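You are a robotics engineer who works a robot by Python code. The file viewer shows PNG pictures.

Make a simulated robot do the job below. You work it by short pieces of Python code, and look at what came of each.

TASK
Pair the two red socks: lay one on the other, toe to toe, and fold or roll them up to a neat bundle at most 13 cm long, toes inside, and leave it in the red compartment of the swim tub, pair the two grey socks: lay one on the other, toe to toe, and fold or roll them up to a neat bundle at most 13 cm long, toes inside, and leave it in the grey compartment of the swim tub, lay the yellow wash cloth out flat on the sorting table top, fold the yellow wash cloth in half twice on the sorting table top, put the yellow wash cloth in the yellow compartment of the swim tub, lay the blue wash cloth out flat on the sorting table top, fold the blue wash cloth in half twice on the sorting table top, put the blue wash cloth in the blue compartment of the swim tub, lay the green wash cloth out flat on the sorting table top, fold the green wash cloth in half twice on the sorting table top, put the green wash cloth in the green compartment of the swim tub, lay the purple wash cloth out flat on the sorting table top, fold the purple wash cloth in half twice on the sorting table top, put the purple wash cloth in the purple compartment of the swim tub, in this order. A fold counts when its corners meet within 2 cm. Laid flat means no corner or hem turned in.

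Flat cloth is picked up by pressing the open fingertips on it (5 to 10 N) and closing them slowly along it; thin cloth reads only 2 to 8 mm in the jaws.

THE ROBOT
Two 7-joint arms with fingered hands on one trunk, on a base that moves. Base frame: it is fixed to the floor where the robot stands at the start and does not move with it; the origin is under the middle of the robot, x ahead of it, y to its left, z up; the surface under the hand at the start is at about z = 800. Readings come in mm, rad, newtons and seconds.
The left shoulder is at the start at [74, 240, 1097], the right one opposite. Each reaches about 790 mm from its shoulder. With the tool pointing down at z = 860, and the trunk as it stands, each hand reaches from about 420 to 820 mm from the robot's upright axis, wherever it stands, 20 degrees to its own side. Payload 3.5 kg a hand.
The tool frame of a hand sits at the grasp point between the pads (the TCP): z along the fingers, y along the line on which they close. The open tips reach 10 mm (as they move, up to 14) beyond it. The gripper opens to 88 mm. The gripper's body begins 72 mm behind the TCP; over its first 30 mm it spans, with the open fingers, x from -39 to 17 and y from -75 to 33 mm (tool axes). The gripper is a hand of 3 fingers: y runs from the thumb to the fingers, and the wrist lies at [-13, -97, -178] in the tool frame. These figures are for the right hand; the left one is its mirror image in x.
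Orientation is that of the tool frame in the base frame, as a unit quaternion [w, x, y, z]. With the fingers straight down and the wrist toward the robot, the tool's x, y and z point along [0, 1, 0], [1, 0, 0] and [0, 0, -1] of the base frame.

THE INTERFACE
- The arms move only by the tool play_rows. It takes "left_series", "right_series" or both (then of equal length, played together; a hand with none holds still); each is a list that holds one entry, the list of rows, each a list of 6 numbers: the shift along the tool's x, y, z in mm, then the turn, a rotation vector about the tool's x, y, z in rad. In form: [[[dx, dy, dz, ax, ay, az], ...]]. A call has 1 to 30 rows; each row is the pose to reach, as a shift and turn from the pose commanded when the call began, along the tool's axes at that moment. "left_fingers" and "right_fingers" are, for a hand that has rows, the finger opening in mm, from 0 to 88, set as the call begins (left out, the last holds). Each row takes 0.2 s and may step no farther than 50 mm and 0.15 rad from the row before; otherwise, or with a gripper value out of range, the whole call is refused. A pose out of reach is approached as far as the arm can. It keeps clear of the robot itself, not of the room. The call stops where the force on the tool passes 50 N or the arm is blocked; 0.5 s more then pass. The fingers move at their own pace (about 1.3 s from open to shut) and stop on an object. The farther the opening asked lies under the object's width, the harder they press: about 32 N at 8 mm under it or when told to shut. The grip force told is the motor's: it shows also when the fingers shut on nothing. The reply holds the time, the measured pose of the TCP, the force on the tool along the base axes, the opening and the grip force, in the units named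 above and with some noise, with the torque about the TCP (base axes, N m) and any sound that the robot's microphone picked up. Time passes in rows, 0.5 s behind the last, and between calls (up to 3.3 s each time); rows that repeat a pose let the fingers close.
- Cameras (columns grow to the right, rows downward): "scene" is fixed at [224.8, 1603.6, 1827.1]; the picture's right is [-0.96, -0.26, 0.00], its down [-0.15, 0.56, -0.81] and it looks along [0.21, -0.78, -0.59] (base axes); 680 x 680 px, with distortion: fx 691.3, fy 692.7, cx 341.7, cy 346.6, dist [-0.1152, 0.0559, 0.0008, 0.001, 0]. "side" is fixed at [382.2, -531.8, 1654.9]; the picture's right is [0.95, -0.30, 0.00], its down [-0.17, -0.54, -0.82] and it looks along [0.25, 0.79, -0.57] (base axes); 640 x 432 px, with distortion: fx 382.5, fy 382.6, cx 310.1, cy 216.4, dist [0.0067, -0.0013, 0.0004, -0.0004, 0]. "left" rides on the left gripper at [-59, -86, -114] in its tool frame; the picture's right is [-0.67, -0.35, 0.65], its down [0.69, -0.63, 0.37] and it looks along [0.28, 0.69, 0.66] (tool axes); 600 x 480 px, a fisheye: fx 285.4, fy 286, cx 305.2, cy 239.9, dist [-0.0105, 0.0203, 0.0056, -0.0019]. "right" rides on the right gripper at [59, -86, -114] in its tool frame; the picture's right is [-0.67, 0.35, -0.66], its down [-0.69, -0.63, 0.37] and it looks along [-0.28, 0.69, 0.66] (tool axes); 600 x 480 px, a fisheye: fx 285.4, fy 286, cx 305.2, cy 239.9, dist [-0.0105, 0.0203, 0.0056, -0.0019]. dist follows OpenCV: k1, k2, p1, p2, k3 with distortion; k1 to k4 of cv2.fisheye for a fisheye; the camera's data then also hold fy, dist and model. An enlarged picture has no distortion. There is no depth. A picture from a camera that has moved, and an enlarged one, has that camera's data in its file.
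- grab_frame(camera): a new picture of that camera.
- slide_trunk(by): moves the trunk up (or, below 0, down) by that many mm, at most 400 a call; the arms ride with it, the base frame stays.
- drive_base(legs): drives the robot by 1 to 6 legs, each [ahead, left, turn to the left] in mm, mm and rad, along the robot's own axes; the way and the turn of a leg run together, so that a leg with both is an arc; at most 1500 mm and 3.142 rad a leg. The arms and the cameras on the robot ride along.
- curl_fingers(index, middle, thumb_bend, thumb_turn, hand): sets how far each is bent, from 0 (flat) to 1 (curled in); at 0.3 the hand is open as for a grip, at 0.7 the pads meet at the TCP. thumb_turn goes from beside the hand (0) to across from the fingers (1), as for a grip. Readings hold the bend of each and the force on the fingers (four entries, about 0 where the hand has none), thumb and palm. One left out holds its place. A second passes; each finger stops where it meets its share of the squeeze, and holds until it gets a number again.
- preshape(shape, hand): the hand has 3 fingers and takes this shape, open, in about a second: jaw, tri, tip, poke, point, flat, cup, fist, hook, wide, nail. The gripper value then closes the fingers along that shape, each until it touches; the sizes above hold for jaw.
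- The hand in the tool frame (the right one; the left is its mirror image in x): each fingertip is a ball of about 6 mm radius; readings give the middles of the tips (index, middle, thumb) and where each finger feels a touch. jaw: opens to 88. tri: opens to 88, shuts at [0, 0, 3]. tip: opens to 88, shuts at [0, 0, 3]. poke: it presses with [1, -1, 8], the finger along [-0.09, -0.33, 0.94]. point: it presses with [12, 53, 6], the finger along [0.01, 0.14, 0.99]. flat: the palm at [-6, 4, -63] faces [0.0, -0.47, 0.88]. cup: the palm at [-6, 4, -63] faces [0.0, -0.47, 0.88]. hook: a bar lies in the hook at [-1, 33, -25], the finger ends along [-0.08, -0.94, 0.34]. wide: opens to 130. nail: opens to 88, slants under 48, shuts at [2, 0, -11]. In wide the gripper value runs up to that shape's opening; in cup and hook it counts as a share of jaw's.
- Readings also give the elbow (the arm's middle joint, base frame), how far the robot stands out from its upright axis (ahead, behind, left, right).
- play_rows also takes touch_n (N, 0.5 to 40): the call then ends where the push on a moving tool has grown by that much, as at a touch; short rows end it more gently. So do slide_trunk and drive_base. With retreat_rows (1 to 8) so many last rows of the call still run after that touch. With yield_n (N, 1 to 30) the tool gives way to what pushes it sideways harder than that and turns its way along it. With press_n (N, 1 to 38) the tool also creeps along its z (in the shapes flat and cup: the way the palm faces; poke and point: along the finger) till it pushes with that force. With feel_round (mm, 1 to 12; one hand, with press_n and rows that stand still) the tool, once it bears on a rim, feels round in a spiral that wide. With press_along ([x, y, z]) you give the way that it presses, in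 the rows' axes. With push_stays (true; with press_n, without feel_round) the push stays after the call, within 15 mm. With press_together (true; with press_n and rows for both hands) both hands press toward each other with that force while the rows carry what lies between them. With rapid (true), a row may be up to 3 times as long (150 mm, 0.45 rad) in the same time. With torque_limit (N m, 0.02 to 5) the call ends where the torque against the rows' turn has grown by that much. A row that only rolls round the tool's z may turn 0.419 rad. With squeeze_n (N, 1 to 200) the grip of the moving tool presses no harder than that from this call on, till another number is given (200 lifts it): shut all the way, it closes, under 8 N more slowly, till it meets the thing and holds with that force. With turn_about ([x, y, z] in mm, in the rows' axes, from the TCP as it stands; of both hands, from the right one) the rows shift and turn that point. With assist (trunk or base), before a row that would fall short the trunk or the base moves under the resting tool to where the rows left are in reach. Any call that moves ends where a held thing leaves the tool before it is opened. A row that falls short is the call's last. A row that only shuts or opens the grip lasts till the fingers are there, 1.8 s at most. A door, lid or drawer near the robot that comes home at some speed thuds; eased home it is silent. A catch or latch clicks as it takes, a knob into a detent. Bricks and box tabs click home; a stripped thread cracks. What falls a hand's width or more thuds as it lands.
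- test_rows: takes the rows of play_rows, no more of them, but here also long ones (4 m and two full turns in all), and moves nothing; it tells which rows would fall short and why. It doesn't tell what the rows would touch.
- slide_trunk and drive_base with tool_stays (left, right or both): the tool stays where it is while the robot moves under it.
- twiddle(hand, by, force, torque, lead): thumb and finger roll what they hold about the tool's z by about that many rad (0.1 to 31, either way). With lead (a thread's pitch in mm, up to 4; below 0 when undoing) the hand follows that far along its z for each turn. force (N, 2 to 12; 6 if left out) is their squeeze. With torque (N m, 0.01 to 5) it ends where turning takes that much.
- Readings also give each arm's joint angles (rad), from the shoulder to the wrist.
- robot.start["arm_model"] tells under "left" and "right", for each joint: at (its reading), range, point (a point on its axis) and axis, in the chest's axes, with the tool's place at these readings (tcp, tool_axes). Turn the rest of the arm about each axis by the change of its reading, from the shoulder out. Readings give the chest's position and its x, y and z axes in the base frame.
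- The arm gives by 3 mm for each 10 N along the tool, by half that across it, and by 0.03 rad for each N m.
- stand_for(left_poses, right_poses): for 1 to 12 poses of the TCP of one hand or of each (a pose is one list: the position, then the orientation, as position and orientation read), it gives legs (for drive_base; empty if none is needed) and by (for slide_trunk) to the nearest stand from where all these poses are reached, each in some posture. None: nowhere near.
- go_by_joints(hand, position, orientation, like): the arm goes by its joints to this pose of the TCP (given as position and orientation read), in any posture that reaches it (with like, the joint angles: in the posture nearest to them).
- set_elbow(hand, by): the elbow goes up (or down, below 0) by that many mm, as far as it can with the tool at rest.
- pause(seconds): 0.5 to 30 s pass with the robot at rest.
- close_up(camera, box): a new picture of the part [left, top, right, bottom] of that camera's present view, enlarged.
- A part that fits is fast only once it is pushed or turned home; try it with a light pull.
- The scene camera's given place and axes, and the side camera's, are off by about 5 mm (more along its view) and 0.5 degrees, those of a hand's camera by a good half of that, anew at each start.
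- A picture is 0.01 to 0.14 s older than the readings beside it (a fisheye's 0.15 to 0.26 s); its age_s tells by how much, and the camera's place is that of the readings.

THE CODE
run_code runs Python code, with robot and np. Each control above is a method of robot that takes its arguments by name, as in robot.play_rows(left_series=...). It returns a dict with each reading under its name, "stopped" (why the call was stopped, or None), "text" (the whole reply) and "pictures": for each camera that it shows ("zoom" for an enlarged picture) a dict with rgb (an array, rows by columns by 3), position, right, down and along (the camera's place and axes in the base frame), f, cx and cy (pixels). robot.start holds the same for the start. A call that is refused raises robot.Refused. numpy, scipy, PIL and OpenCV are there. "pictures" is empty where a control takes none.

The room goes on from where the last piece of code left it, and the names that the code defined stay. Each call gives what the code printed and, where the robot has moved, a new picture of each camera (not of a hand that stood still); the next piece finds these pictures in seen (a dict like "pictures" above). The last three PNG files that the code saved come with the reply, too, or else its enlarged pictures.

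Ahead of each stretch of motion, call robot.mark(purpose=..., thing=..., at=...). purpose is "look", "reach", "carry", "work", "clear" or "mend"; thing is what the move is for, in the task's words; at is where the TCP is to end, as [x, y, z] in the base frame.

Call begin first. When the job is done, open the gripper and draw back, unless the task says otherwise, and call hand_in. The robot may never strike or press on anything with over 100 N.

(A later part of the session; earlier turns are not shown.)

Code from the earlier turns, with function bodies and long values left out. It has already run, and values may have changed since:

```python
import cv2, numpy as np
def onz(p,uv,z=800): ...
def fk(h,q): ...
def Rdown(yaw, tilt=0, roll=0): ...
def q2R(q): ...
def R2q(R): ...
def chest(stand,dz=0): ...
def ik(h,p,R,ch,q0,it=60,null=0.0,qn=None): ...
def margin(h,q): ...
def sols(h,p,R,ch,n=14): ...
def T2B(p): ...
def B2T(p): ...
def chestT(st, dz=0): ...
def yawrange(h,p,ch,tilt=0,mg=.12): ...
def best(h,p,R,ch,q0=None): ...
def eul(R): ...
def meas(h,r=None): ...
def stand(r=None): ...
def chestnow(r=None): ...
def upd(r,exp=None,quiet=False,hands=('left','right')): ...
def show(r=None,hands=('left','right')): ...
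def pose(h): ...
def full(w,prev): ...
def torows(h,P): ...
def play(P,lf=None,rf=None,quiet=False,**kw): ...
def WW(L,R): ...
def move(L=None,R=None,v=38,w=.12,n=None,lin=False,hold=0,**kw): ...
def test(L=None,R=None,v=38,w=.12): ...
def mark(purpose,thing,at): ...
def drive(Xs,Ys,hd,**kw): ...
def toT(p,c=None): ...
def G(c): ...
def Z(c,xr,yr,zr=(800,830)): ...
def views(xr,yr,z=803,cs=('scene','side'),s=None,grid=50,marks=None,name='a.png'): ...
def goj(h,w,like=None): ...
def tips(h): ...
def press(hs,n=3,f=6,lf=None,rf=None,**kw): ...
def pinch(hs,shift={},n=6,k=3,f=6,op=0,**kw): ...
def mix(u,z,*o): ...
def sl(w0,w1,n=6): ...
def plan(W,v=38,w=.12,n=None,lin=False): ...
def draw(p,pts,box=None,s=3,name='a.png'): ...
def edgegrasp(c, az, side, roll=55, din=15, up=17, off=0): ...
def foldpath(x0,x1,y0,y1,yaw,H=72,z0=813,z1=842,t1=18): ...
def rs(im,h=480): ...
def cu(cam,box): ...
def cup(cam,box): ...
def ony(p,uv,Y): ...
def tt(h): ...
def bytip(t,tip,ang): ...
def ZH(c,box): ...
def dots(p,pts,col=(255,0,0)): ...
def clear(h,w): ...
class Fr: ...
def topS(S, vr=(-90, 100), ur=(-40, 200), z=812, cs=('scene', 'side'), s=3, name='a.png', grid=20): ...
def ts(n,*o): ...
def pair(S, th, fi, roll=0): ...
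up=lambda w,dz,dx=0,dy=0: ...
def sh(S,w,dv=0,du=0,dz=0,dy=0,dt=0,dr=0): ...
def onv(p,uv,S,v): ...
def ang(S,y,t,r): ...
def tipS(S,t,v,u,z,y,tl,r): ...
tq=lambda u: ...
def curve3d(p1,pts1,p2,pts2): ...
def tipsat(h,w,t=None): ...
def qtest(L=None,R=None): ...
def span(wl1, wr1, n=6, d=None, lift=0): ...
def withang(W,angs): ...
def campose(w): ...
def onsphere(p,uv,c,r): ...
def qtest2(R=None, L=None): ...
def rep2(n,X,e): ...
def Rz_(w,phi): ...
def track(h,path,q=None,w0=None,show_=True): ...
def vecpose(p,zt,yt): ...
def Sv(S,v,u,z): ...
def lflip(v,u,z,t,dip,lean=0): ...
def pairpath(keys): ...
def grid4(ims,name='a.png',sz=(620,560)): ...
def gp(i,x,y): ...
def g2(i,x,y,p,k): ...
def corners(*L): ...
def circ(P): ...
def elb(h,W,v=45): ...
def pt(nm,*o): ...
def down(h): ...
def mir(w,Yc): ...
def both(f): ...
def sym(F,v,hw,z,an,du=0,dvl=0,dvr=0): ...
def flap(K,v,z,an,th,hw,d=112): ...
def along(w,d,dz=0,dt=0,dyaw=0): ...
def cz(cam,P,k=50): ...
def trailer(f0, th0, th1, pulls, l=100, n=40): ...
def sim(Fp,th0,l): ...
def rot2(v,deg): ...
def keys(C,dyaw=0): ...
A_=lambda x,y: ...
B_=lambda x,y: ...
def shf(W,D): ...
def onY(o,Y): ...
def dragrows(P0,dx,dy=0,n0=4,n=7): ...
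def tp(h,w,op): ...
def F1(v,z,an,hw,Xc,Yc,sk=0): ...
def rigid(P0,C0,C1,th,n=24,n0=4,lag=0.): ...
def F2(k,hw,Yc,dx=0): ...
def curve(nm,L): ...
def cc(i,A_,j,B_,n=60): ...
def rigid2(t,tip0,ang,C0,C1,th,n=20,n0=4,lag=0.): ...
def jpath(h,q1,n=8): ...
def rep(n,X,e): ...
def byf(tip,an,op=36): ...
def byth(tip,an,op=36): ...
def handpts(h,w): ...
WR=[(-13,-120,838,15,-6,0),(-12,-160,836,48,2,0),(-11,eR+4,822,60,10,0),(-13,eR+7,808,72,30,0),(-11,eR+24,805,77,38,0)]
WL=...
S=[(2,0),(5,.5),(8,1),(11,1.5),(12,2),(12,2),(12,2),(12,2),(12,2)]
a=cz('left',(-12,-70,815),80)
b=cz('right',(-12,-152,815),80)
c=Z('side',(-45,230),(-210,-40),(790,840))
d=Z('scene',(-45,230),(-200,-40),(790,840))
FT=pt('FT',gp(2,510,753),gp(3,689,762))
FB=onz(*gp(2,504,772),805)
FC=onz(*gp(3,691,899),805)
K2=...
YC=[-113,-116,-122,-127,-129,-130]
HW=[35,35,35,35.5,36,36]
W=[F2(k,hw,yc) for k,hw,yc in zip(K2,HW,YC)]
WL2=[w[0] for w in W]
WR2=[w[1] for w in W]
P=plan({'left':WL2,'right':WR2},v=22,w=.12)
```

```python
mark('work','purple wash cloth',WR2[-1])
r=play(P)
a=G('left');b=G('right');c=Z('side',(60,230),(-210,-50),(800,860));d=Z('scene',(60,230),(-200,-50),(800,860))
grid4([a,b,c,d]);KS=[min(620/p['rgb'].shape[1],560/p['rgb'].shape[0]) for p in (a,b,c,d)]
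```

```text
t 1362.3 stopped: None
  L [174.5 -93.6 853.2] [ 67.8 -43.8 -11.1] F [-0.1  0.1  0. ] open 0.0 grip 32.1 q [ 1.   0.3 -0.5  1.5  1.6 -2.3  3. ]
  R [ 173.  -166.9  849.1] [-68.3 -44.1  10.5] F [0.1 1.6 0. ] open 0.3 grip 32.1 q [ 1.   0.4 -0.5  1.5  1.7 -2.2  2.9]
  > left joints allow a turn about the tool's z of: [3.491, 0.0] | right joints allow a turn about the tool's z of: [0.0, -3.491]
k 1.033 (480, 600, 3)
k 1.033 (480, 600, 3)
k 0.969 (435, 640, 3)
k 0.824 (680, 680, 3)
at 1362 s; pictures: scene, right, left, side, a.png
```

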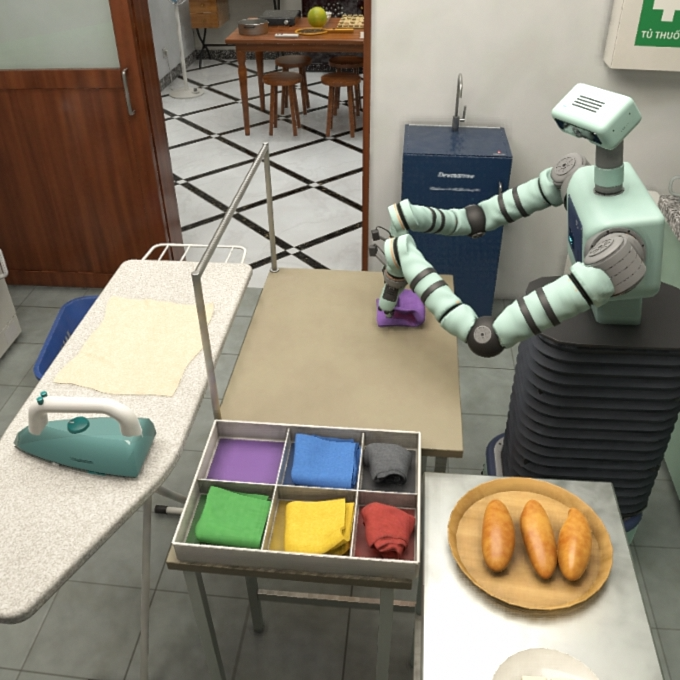

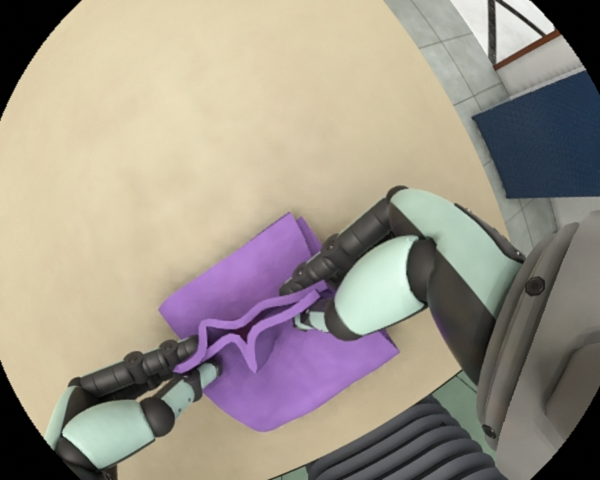

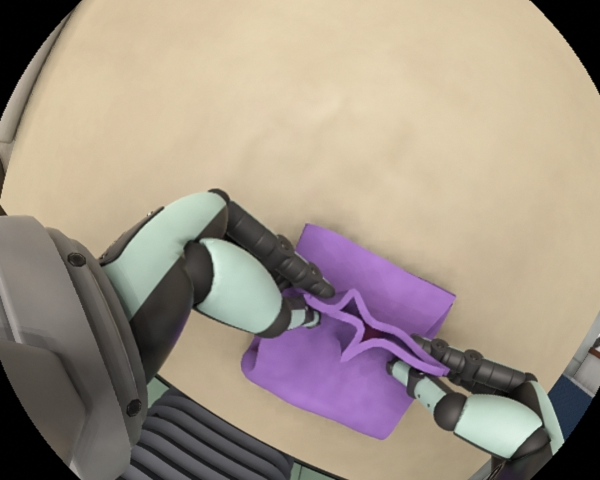

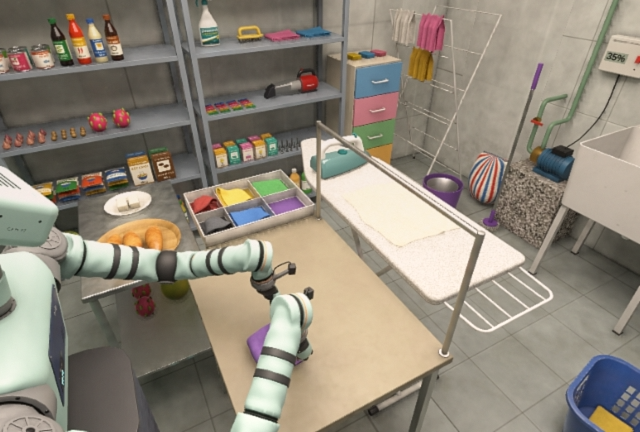

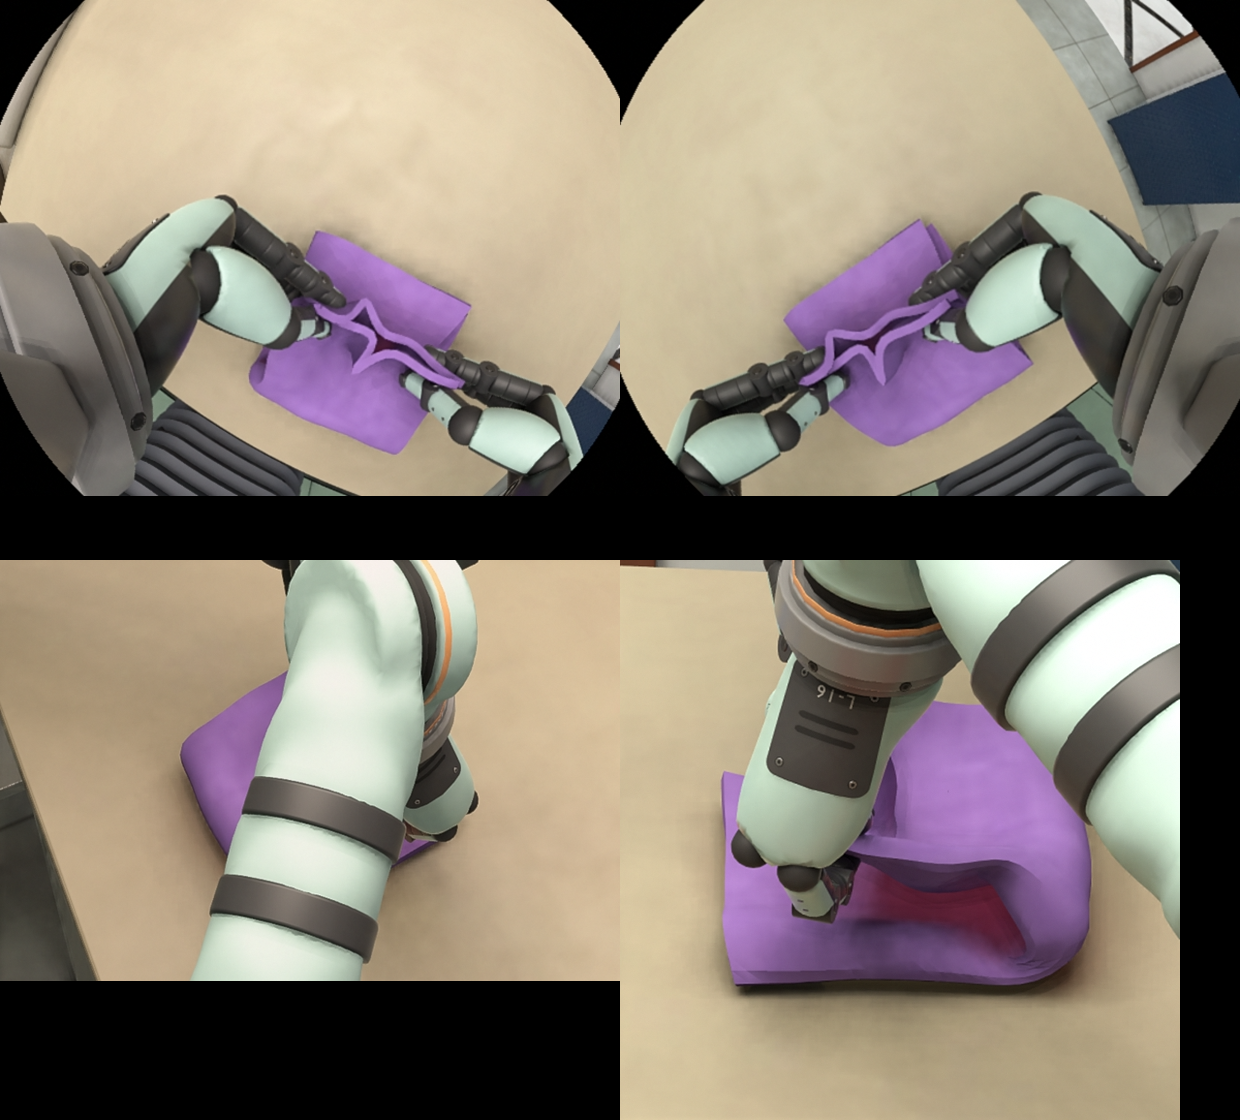

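```python
FT=pt('T3',gp(0,471,305),gp(1,919,219),gp(3,723,771));print('T4',onz(*gp(1,932,224),805).round());FC=pt('far crease',gp(0,317,231),gp(1,783,318),gp(3,736,984))
pt('fold hem side',gp(1,1032,363),gp(0,398,454));pt('fold crease side',gp(0,250,378),gp(1,893,446),gp(2,181,750))
pt('T1',gp(0,458,388),gp(1,950,300));pt('T2',gp(0,464,380),gp(1,955,290));pt('crease corner',gp(0,300,300),gp(1,800,383))
a=cz('left',(175,-130,850),95);b=cz('right',(175,-130,850),95)
grid4([a,b],name='b.png')
```

```text
T3 [ 212. -186.  813.] [3.2, 2.2, 1.5]
T4 [ 204. -194.  805.]
far crease [201. -67. 803.] [2.0, 1.7, 1.1]
fold hem side [  91. -204.  829.] [1.3, 1.3]
fold crease side [ 82. -81. 819.] [4.6, 5.4, 1.8]
T1 [ 174. -178.  867.] [0.3, 0.3]
T2 [ 176. -182.  860.] [1.6, 1.6]
crease corner [170. -80. 853.] [0.3, 0.3]
k 0.933 (600, 600, 3)
k 0.933 (600, 600, 3)
at 1362 s; pictures: b.png
```

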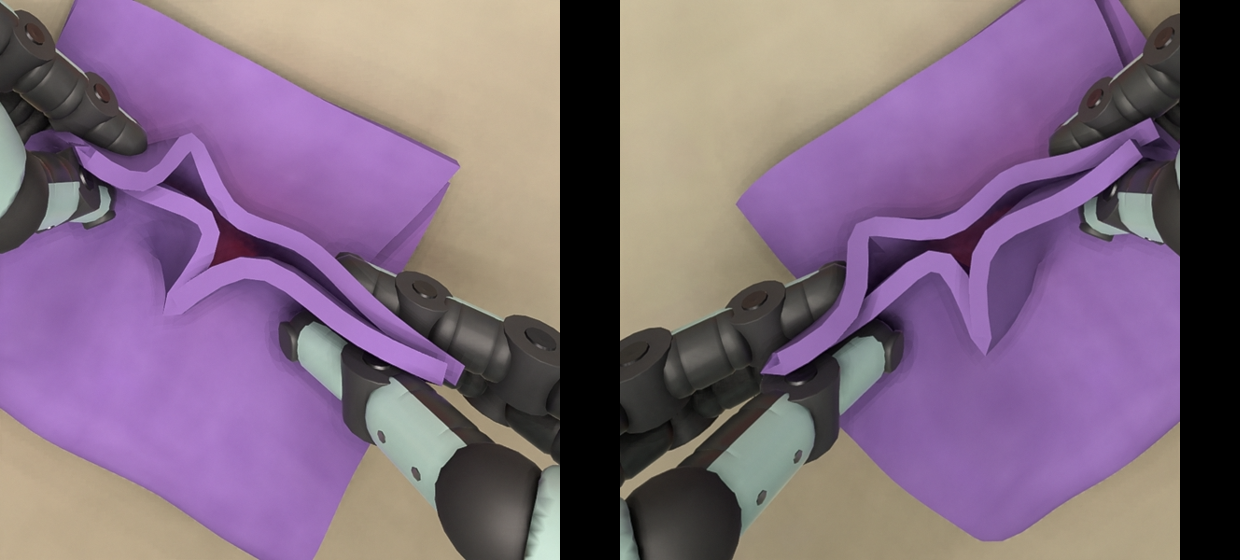

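```python
for an in [(76,-43,-2),(82,-43,-2),(88,-43,-2)]:
    el=(190,-92,839)+an;er=(190,-168,839,-an[0],an[1],-an[2])
    P=plan({'left':[el],'right':[er]},n=8)
    d_=Rdown(*an)@(Rdown(-77,38,0).T@[-1,0,0])
    print(an,d_.round(2),int(np.linalg.norm(handpts('left',el)[:,None]-handpts('right',er)[None],axis=2).min()),robot.test_rows(left_series=[torows('left',P['left'])],right_series=[torows('right',P['right'])])['text'][:120].split('\n')[0])
```

```text
(76, -43, -2) [ 0.9 -0.2  0.2] 30 every row is in reach
(82, -43, -2) [ 1.  -0.1  0.2] 33 every row is in reach
(88, -43, -2) [ 1.  -0.1  0.2] 37 every row is in reach
at 1362 s; pictures: scene, side
```

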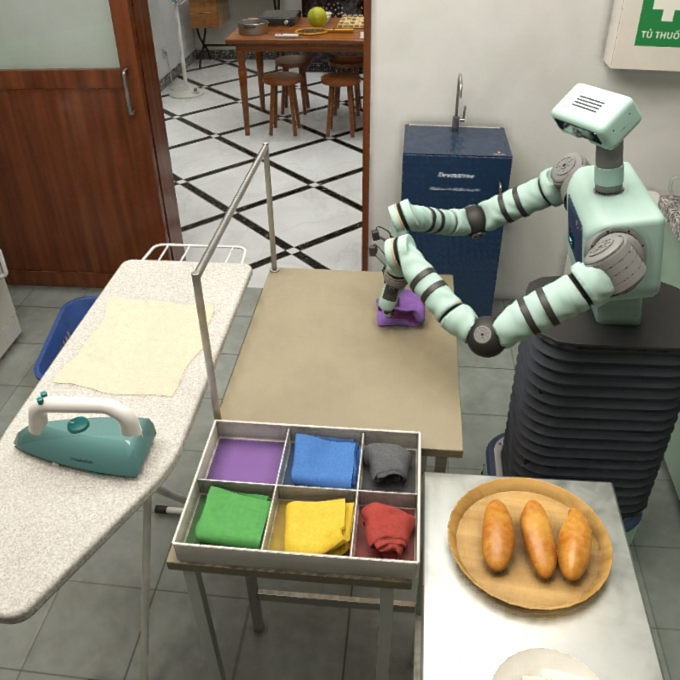

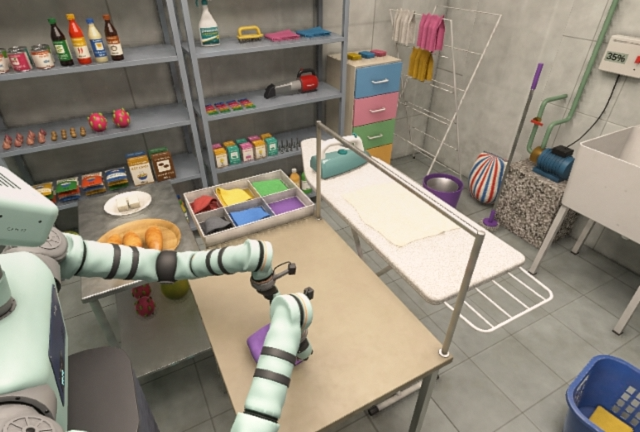

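```python
an=(86,-43,-1);el=(189,-92,839)+an;er=(189,-168,839,-an[0],an[1],-an[2])
mark('work','purple wash cloth',er)
r=move(L=[el],R=[er],n=8,hold=1)
a=cz('left',(165,-130,835),125);b=cz('right',(165,-130,835),125);c=Z('side',(60,230),(-210,-50),(800,860));d=Z('scene',(60,230),(-200,-50),(800,860))
grid4([a,b,c,d]);KS=[min(620/p['rgb'].shape[1],560/p['rgb'].shape[0]) for p in (a,b,c,d)]
```

```text
t 1364.6 stopped: None
  L [189.1 -92.6 836.7] [ 86.  -43.   -1.1] F [-0.   0.4 -0.2] open 0.0 grip 32.3 q [ 1.4  0.6 -1.2  1.3  1.9 -1.7  3. ]
  R [ 192.8 -166.9  840.3] [-86.3 -42.9   0.8] F [-0.7  0.4  0.3] open 0.3 grip 32.4 q [ 1.3  0.6 -1.   1.3  1.9 -1.8  3. ]
  > left joints allow a turn about the tool's z of: [3.491, -0.524] | right joints allow a turn about the tool's z of: [0.0, -1.745]
k 0.933 (600, 600, 3)
k 0.933 (600, 600, 3)
k 0.969 (435, 640, 3)
k 0.824 (680, 680, 3)
at 1365 s; pictures: scene, right, left, side, a.png
```

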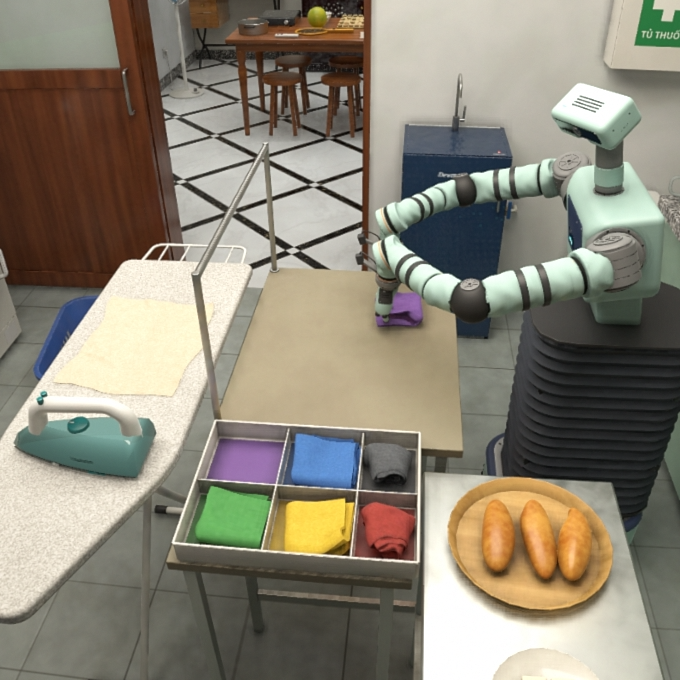

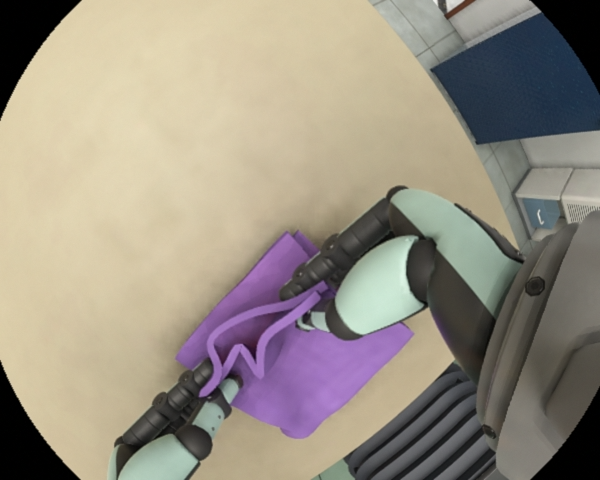

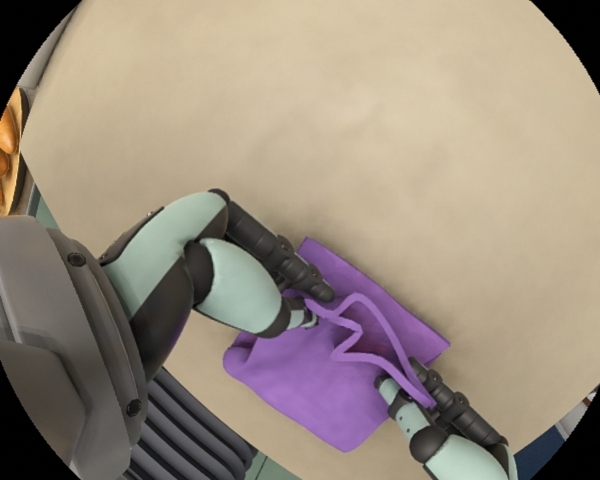

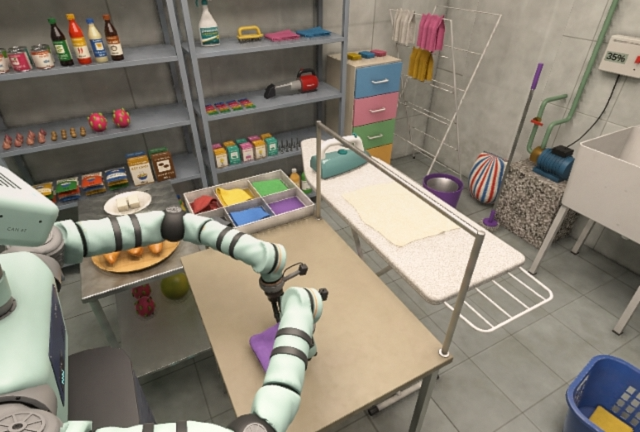

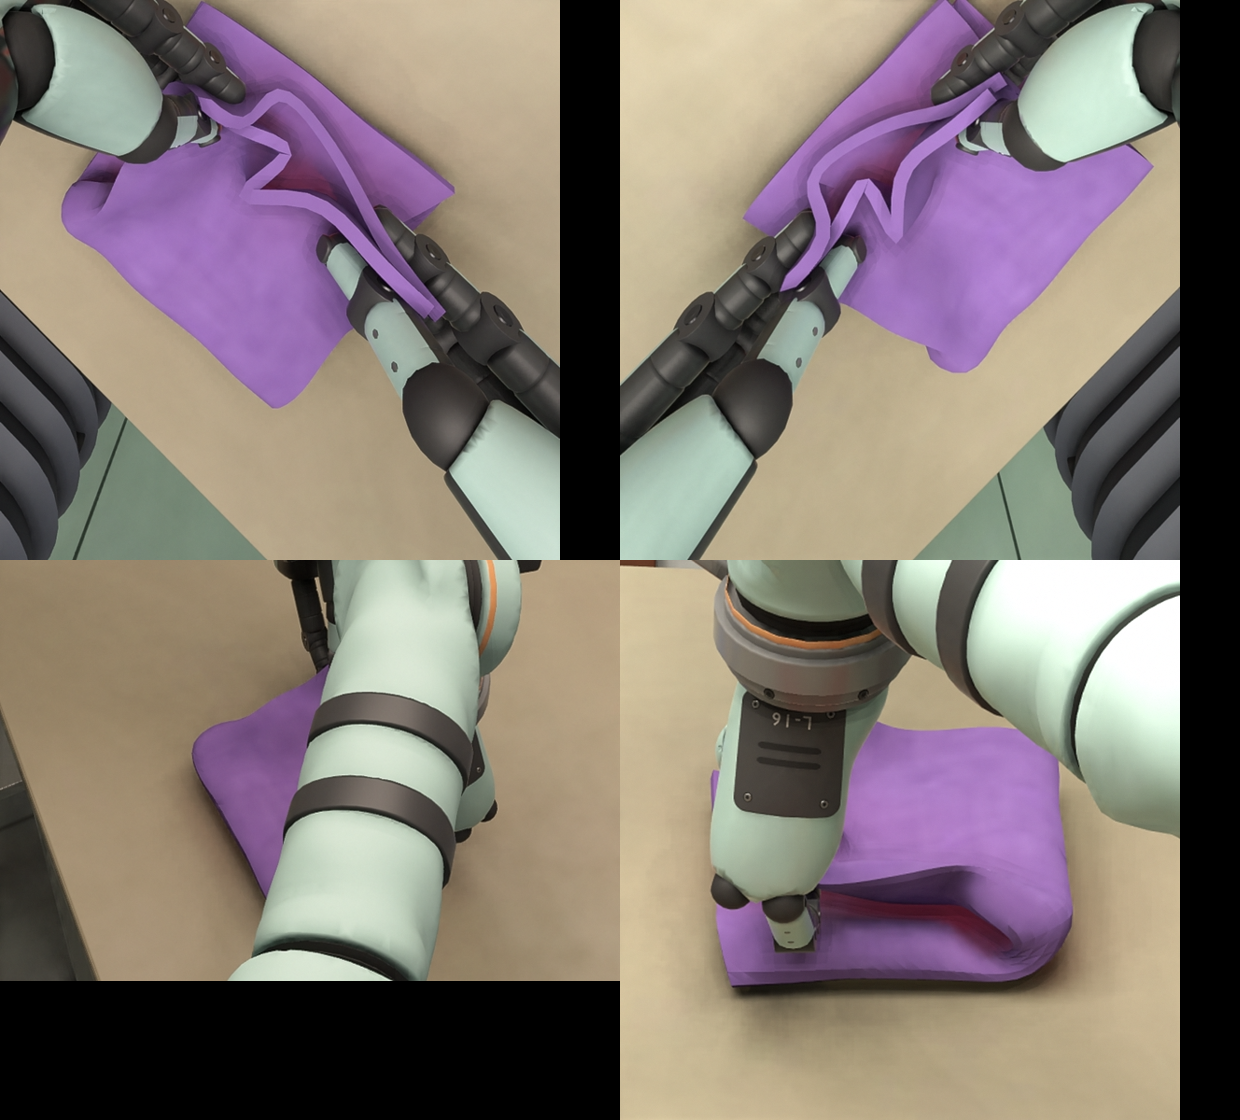

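```python
el=(190,-85,839)+an;er=(190,-175,839,-an[0],an[1],-an[2])
r=move(L=[el],R=[er],n=5,hold=2)
a=cz('left',(165,-130,835),125);b=cz('right',(165,-130,835),125);c=Z('side',(60,230),(-210,-50),(800,860));d=Z('scene',(60,230),(-200,-50),(800,860))
grid4([a,b,c,d]);KS=[min(620/p['rgb'].shape[1],560/p['rgb'].shape[0]) for p in (a,b,c,d)]
```

```text
t 1366.3 stopped: None
  L [189.2 -88.  839.7] [ 86.1 -43.3  -1. ] F [-0.1 -3.5  0.6] open 0.0 grip 31.9 q [ 1.4  0.6 -1.2  1.3  1.9 -1.7  3. ]
  R [ 188.1 -174.3  838.8] [-86.4 -43.1   0.9] F [0.9 2.2 1.4] open 0.3 grip 31.8 q [ 1.3  0.6 -1.   1.4  1.9 -1.8  3. ]
  > left joints allow a turn about the tool's z of: [3.491, -0.524] | right joints allow a turn about the tool's z of: [0.0, -1.745]
k 0.933 (600, 600, 3)
k 0.933 (600, 600, 3)
k 0.969 (435, 640, 3)
k 0.824 (680, 680, 3)
at 1366 s; pictures: scene, right, left, side, a.png
```

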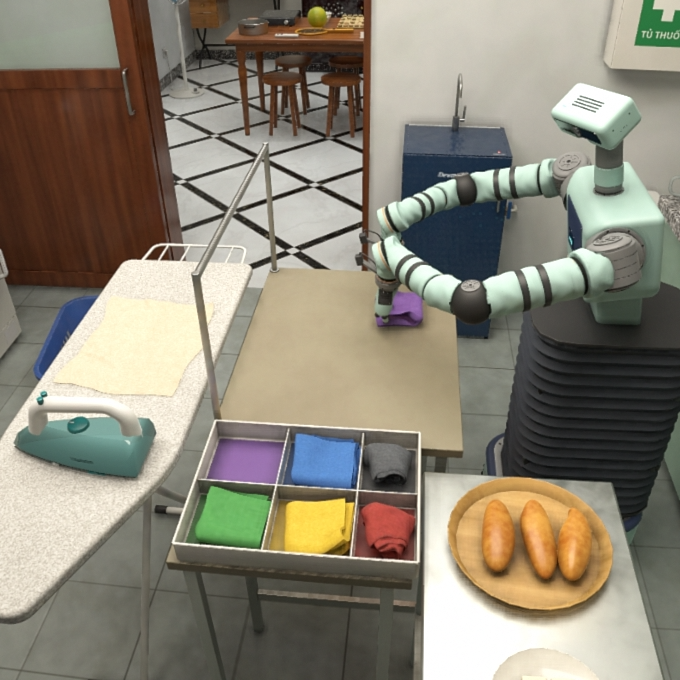

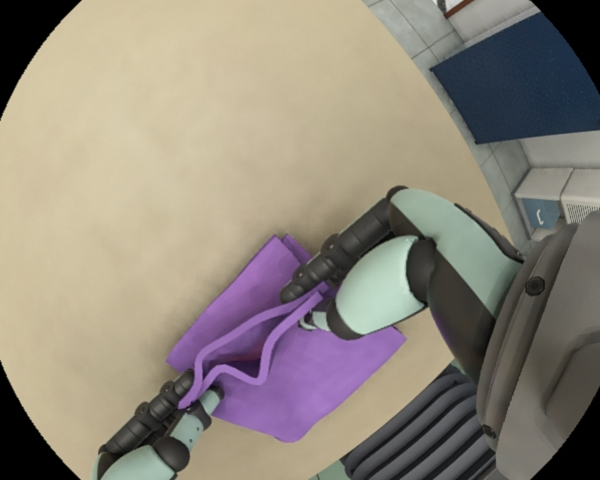

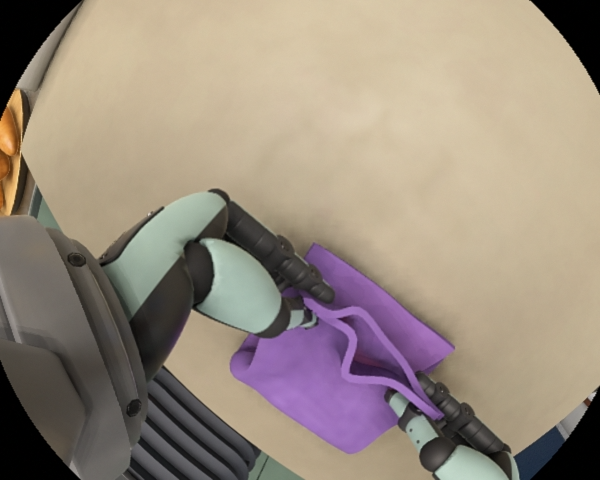

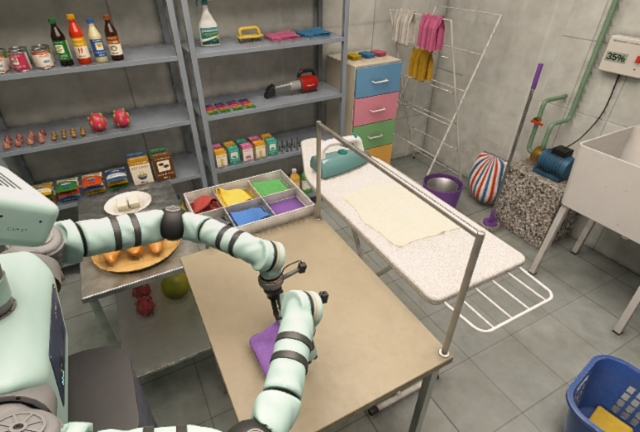

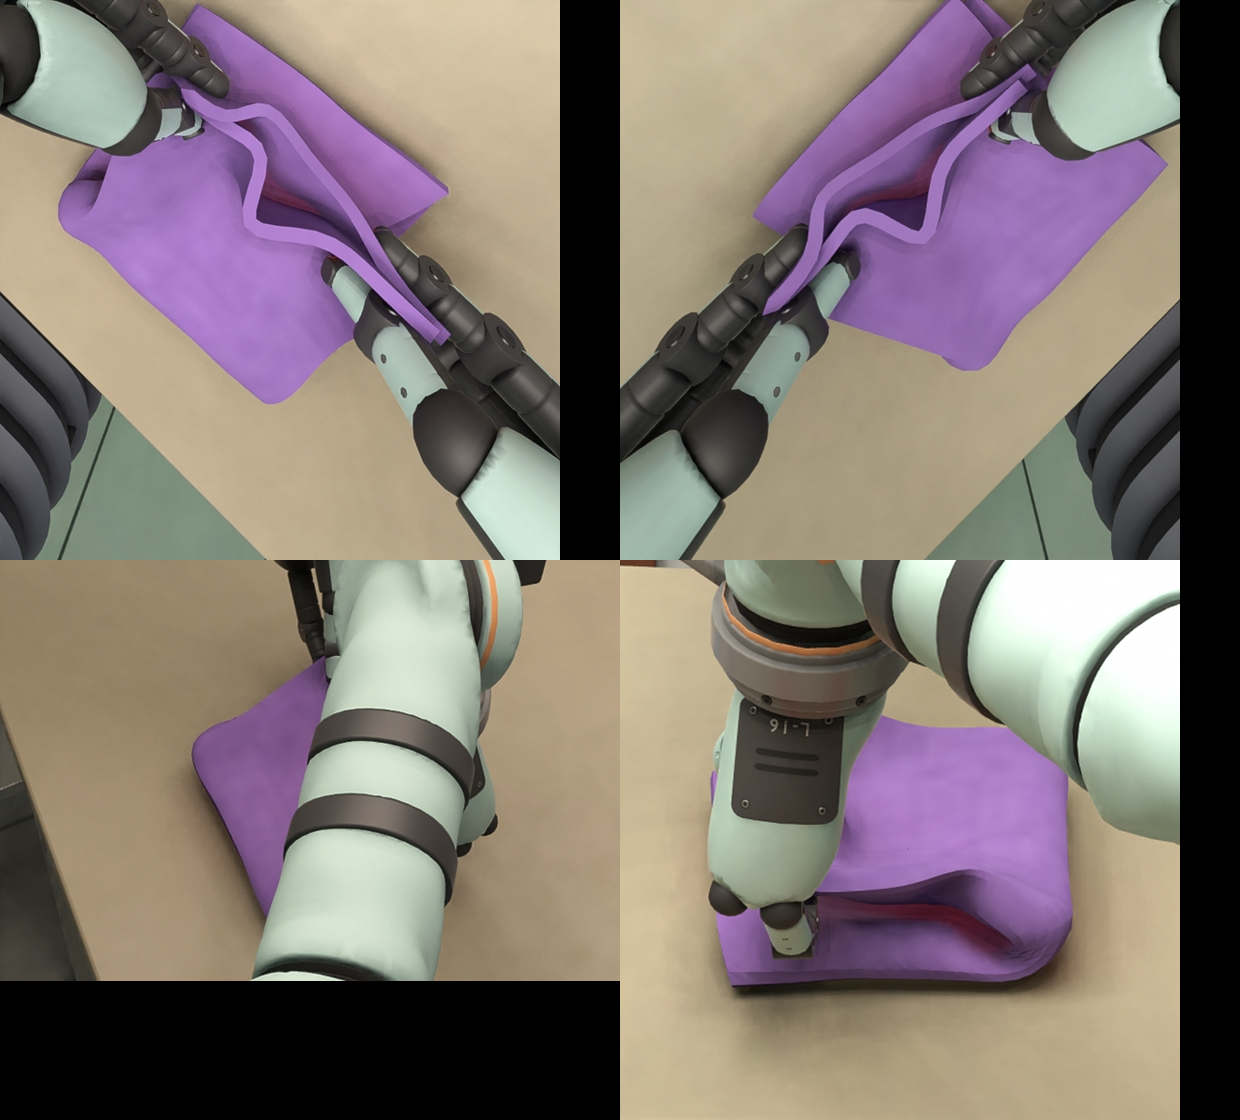

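```python
print(pt('T3',gp(0,448,191),gp(1,952,0)),pt('T1',gp(0,437,341),gp(1,1021,80)),pt('T2',gp(0,449,333),gp(1,1031,66)),pt('cc',gp(0,180,88),gp(1,765,314)),pt('FC',gp(0,197,5),gp(1,753,216),gp(3,733,985)),pt('foldR',gp(0,272,403),gp(1,1167,164)))
mark('clear','purple wash cloth',up(el,20,0,50))
r=move(L=[el],lf=22,n=2,hold=2)
a=cz('left',(165,-130,835),125);b=cz('right',(165,-130,835),125);c=Z('side',(60,230),(-210,-50),(800,860));d=Z('scene',(60,230),(-200,-50),(800,860))
grid4([a,b,c,d]);KS=[min(620/p['rgb'].shape[1],560/p['rgb'].shape[0]) for p in (a,b,c,d)]
```

```text
T3 [ 215. -184.  814.] [1.7, 1.7]
T1 [ 191. -184.  862.] [0.1, 0.1]
T2 [ 192. -189.  857.] [1.6, 1.6]
cc [190. -81. 855.] [1.2, 1.2]
FC [202. -66. 804.] [1.1, 1.1, 0.4]
foldR [  96. -205.  822.] [1.6, 1.6]
[ 215.3 -183.9  813.7] [ 191.4 -183.6  861.6] [ 191.9 -188.6  856.8] [190.4 -80.6 854.6] [201.5 -65.9 804.2] [  96.  -205.   822.5]
t 1367.6 stopped: None
  L [190.8 -84.4 837.3] [ 86.1 -43.1  -0.8] F [ 0.1  0.5 -0.8] open 22.8 grip 0.0 q [ 1.4  0.6 -1.2  1.3  1.9 -1.7  3. ]
  > left joints allow a turn about the tool's z of: [3.491, -0.524]
k 0.933 (600, 600, 3)
k 0.933 (600, 600, 3)
k 0.969 (435, 640, 3)
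k 0.824 (680, 680, 3)
at 1368 s; pictures: scene, left, side, a.png
```

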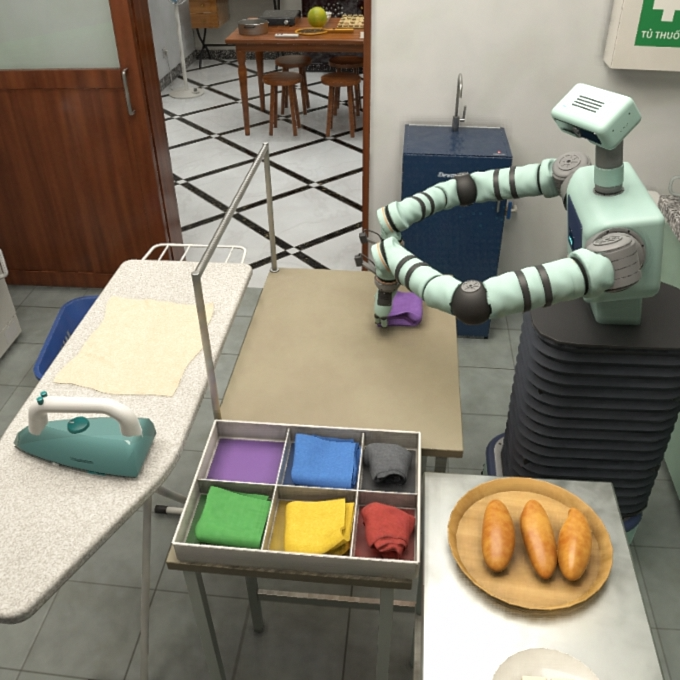

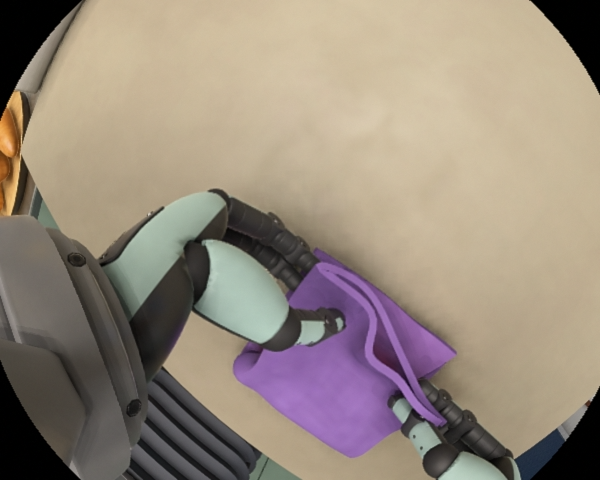

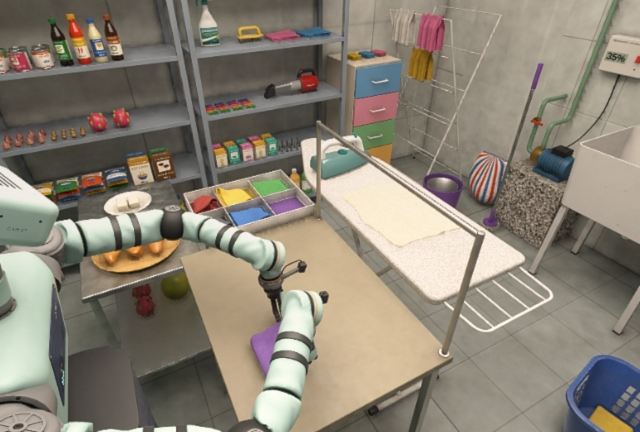

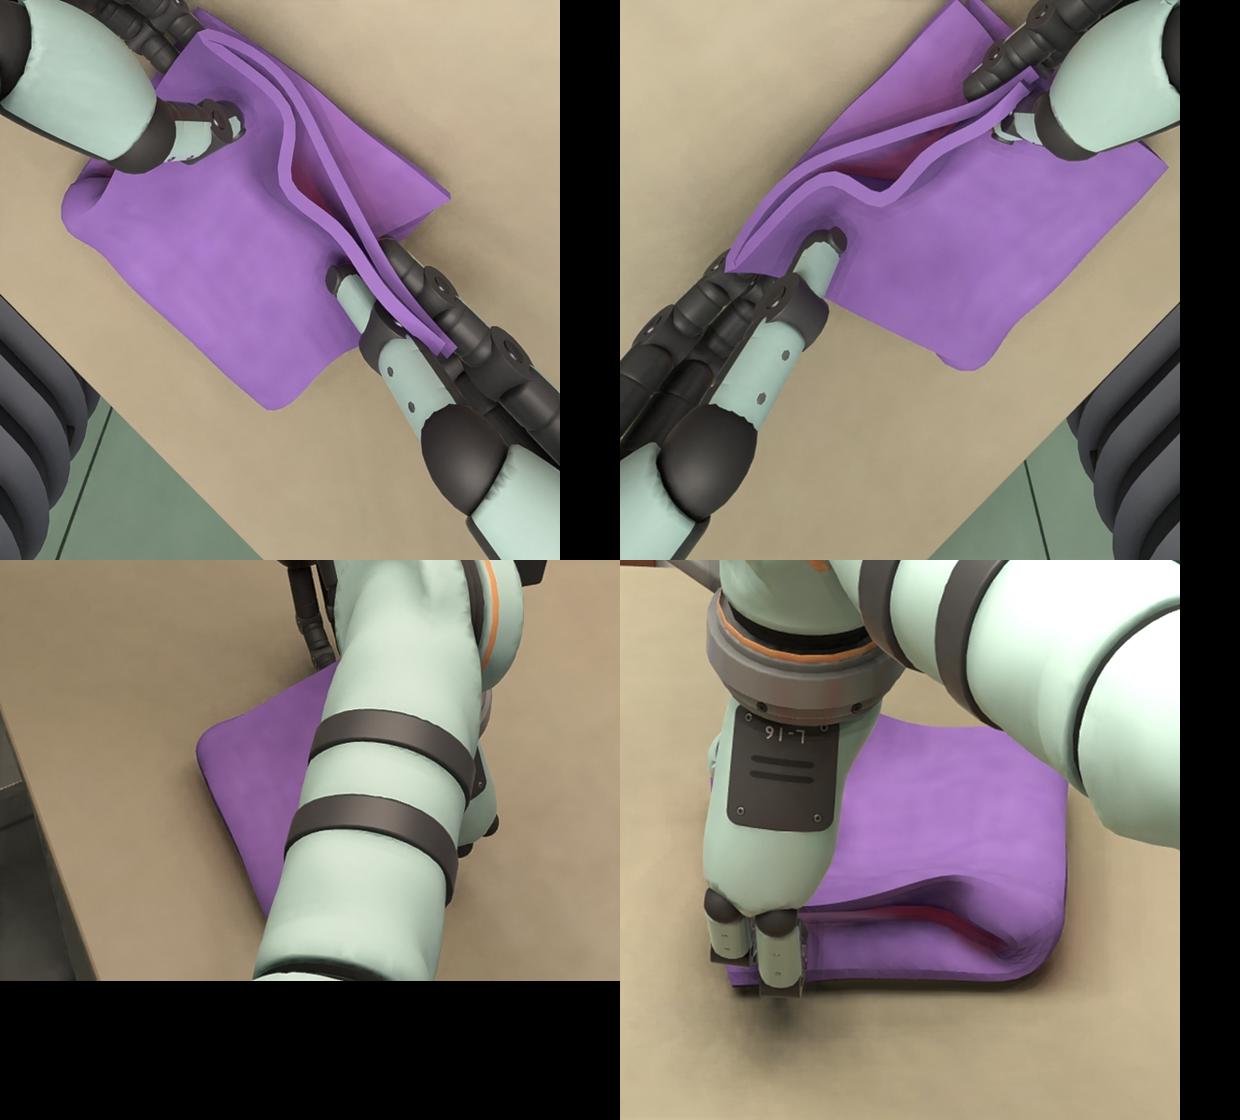

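```python
r=move(L=[up(el,1,1,18),up(el,2,2,44)],v=11,hold=1)
a=cz('left',(165,-130,835),125);b=cz('right',(165,-130,835),125);c=Z('side',(60,230),(-210,-50),(800,860));d=Z('scene',(60,230),(-200,-50),(800,860))
grid4([a,b,c,d]);KS=[min(620/p['rgb'].shape[1],560/p['rgb'].shape[0]) for p in (a,b,c,d)]
```

```text
t 1369.1 stopped: None
  L [191.3 -40.3 842.9] [ 86.  -43.3  -1.1] F [-0.  -0.2 -0.6] open 22.3 grip 0.1 q [ 1.4  0.7 -1.1  1.4  1.9 -1.7  3. ]
  > left joints allow a turn about the tool's z of: [1.745, -0.524]
k 0.933 (600, 600, 3)
k 0.933 (600, 600, 3)
k 0.969 (435, 640, 3)
k 0.824 (680, 680, 3)
at 1369 s; pictures: scene, left, side, a.png
```

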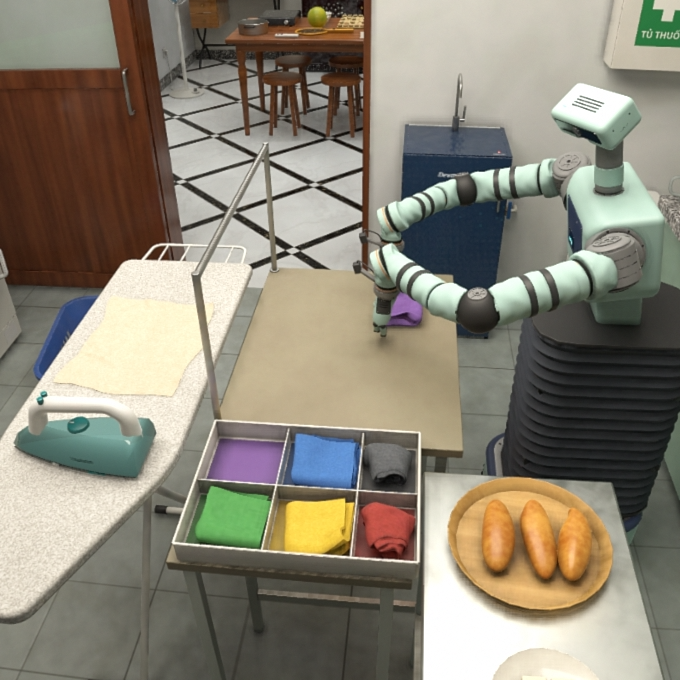

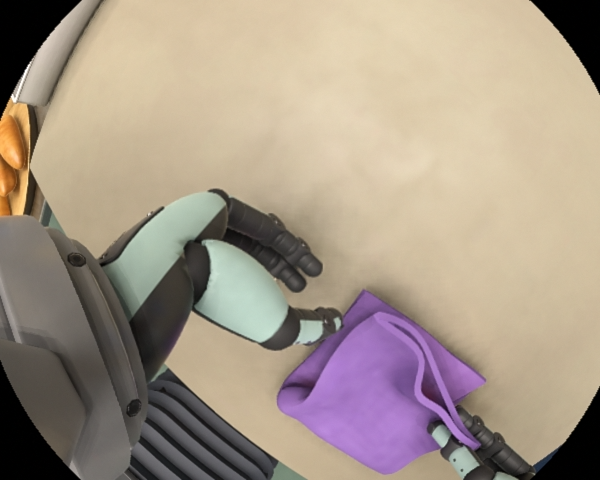

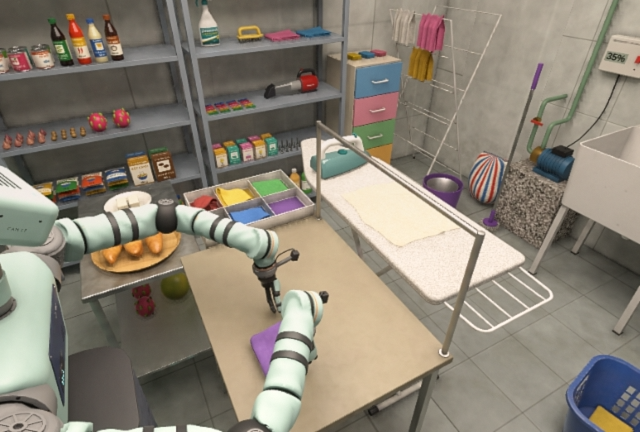

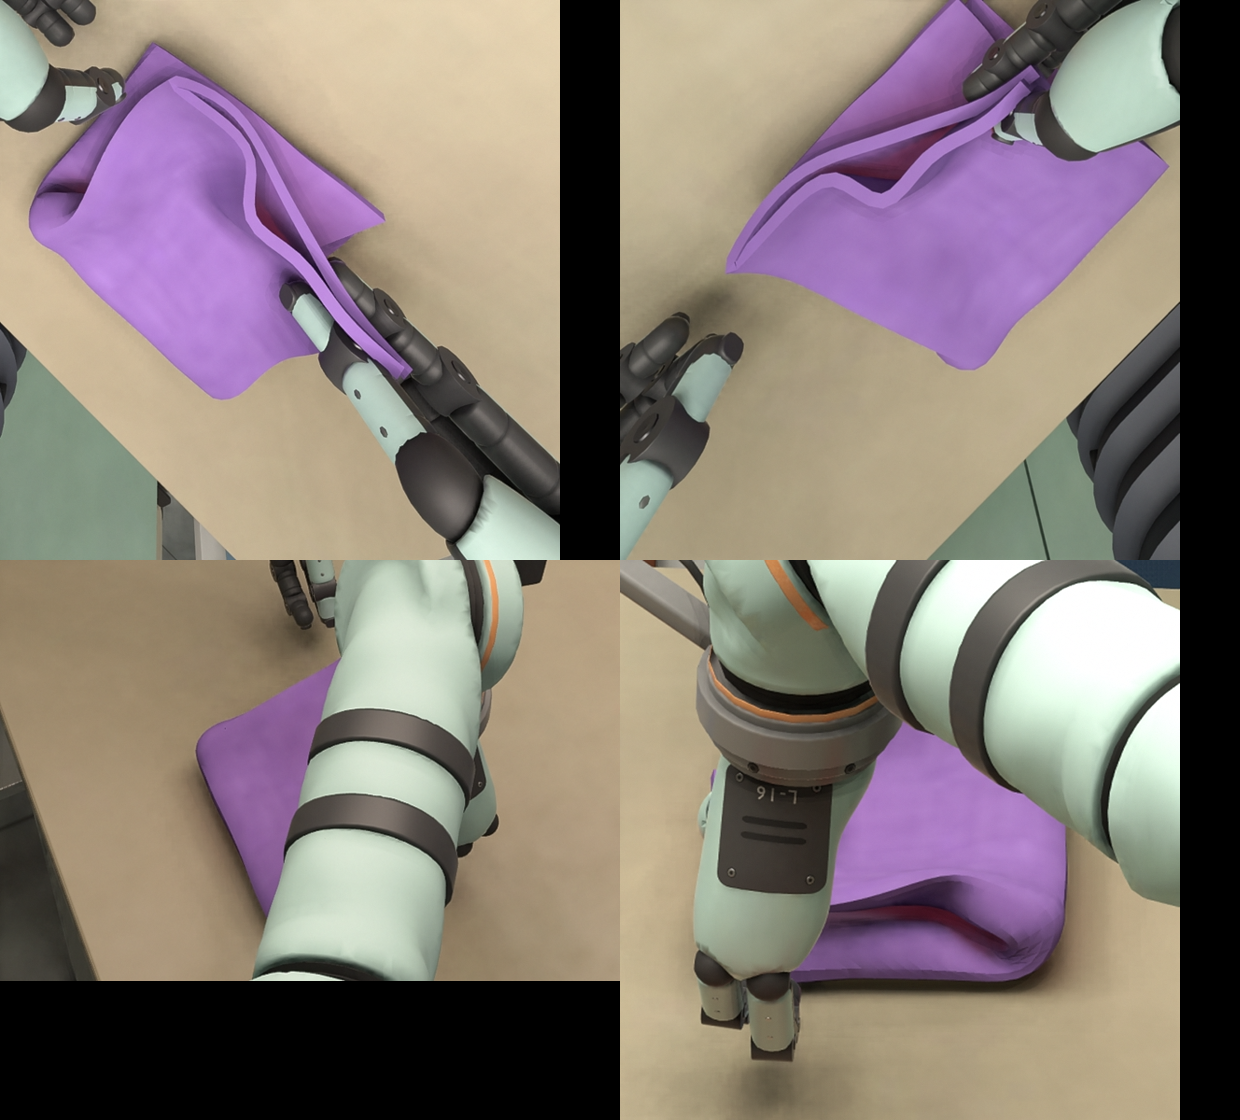

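```python
mark('clear','purple wash cloth',up(er,20,0,-50))
r=move(R=[up(er,0,0,2)],rf=22,n=2,hold=2)
a=cz('left',(175,-150,835),100);b=cz('right',(175,-160,835),100);c=Z('side',(60,230),(-210,-50),(800,860));d=Z('scene',(60,230),(-200,-50),(800,860))
grid4([a,b]);KS=[min(620/p['rgb'].shape[1],560/p['rgb'].shape[0]) for p in (a,b,c,d)]
```

```text
t 1370.7 stopped: None
  R [ 190.2 -174.7  838.7] [-86.4 -43.    0.9] F [-0.9 -0.4  0.3] open 23.4 grip 0.0 q [ 1.3  0.6 -1.   1.4  1.9 -1.8  3. ]
  > right joints allow a turn about the tool's z of: [0.0, -1.745]
k 0.933 (600, 600, 3)
k 0.933 (600, 600, 3)
at 1371 s; pictures: scene, right, side, a.png
```

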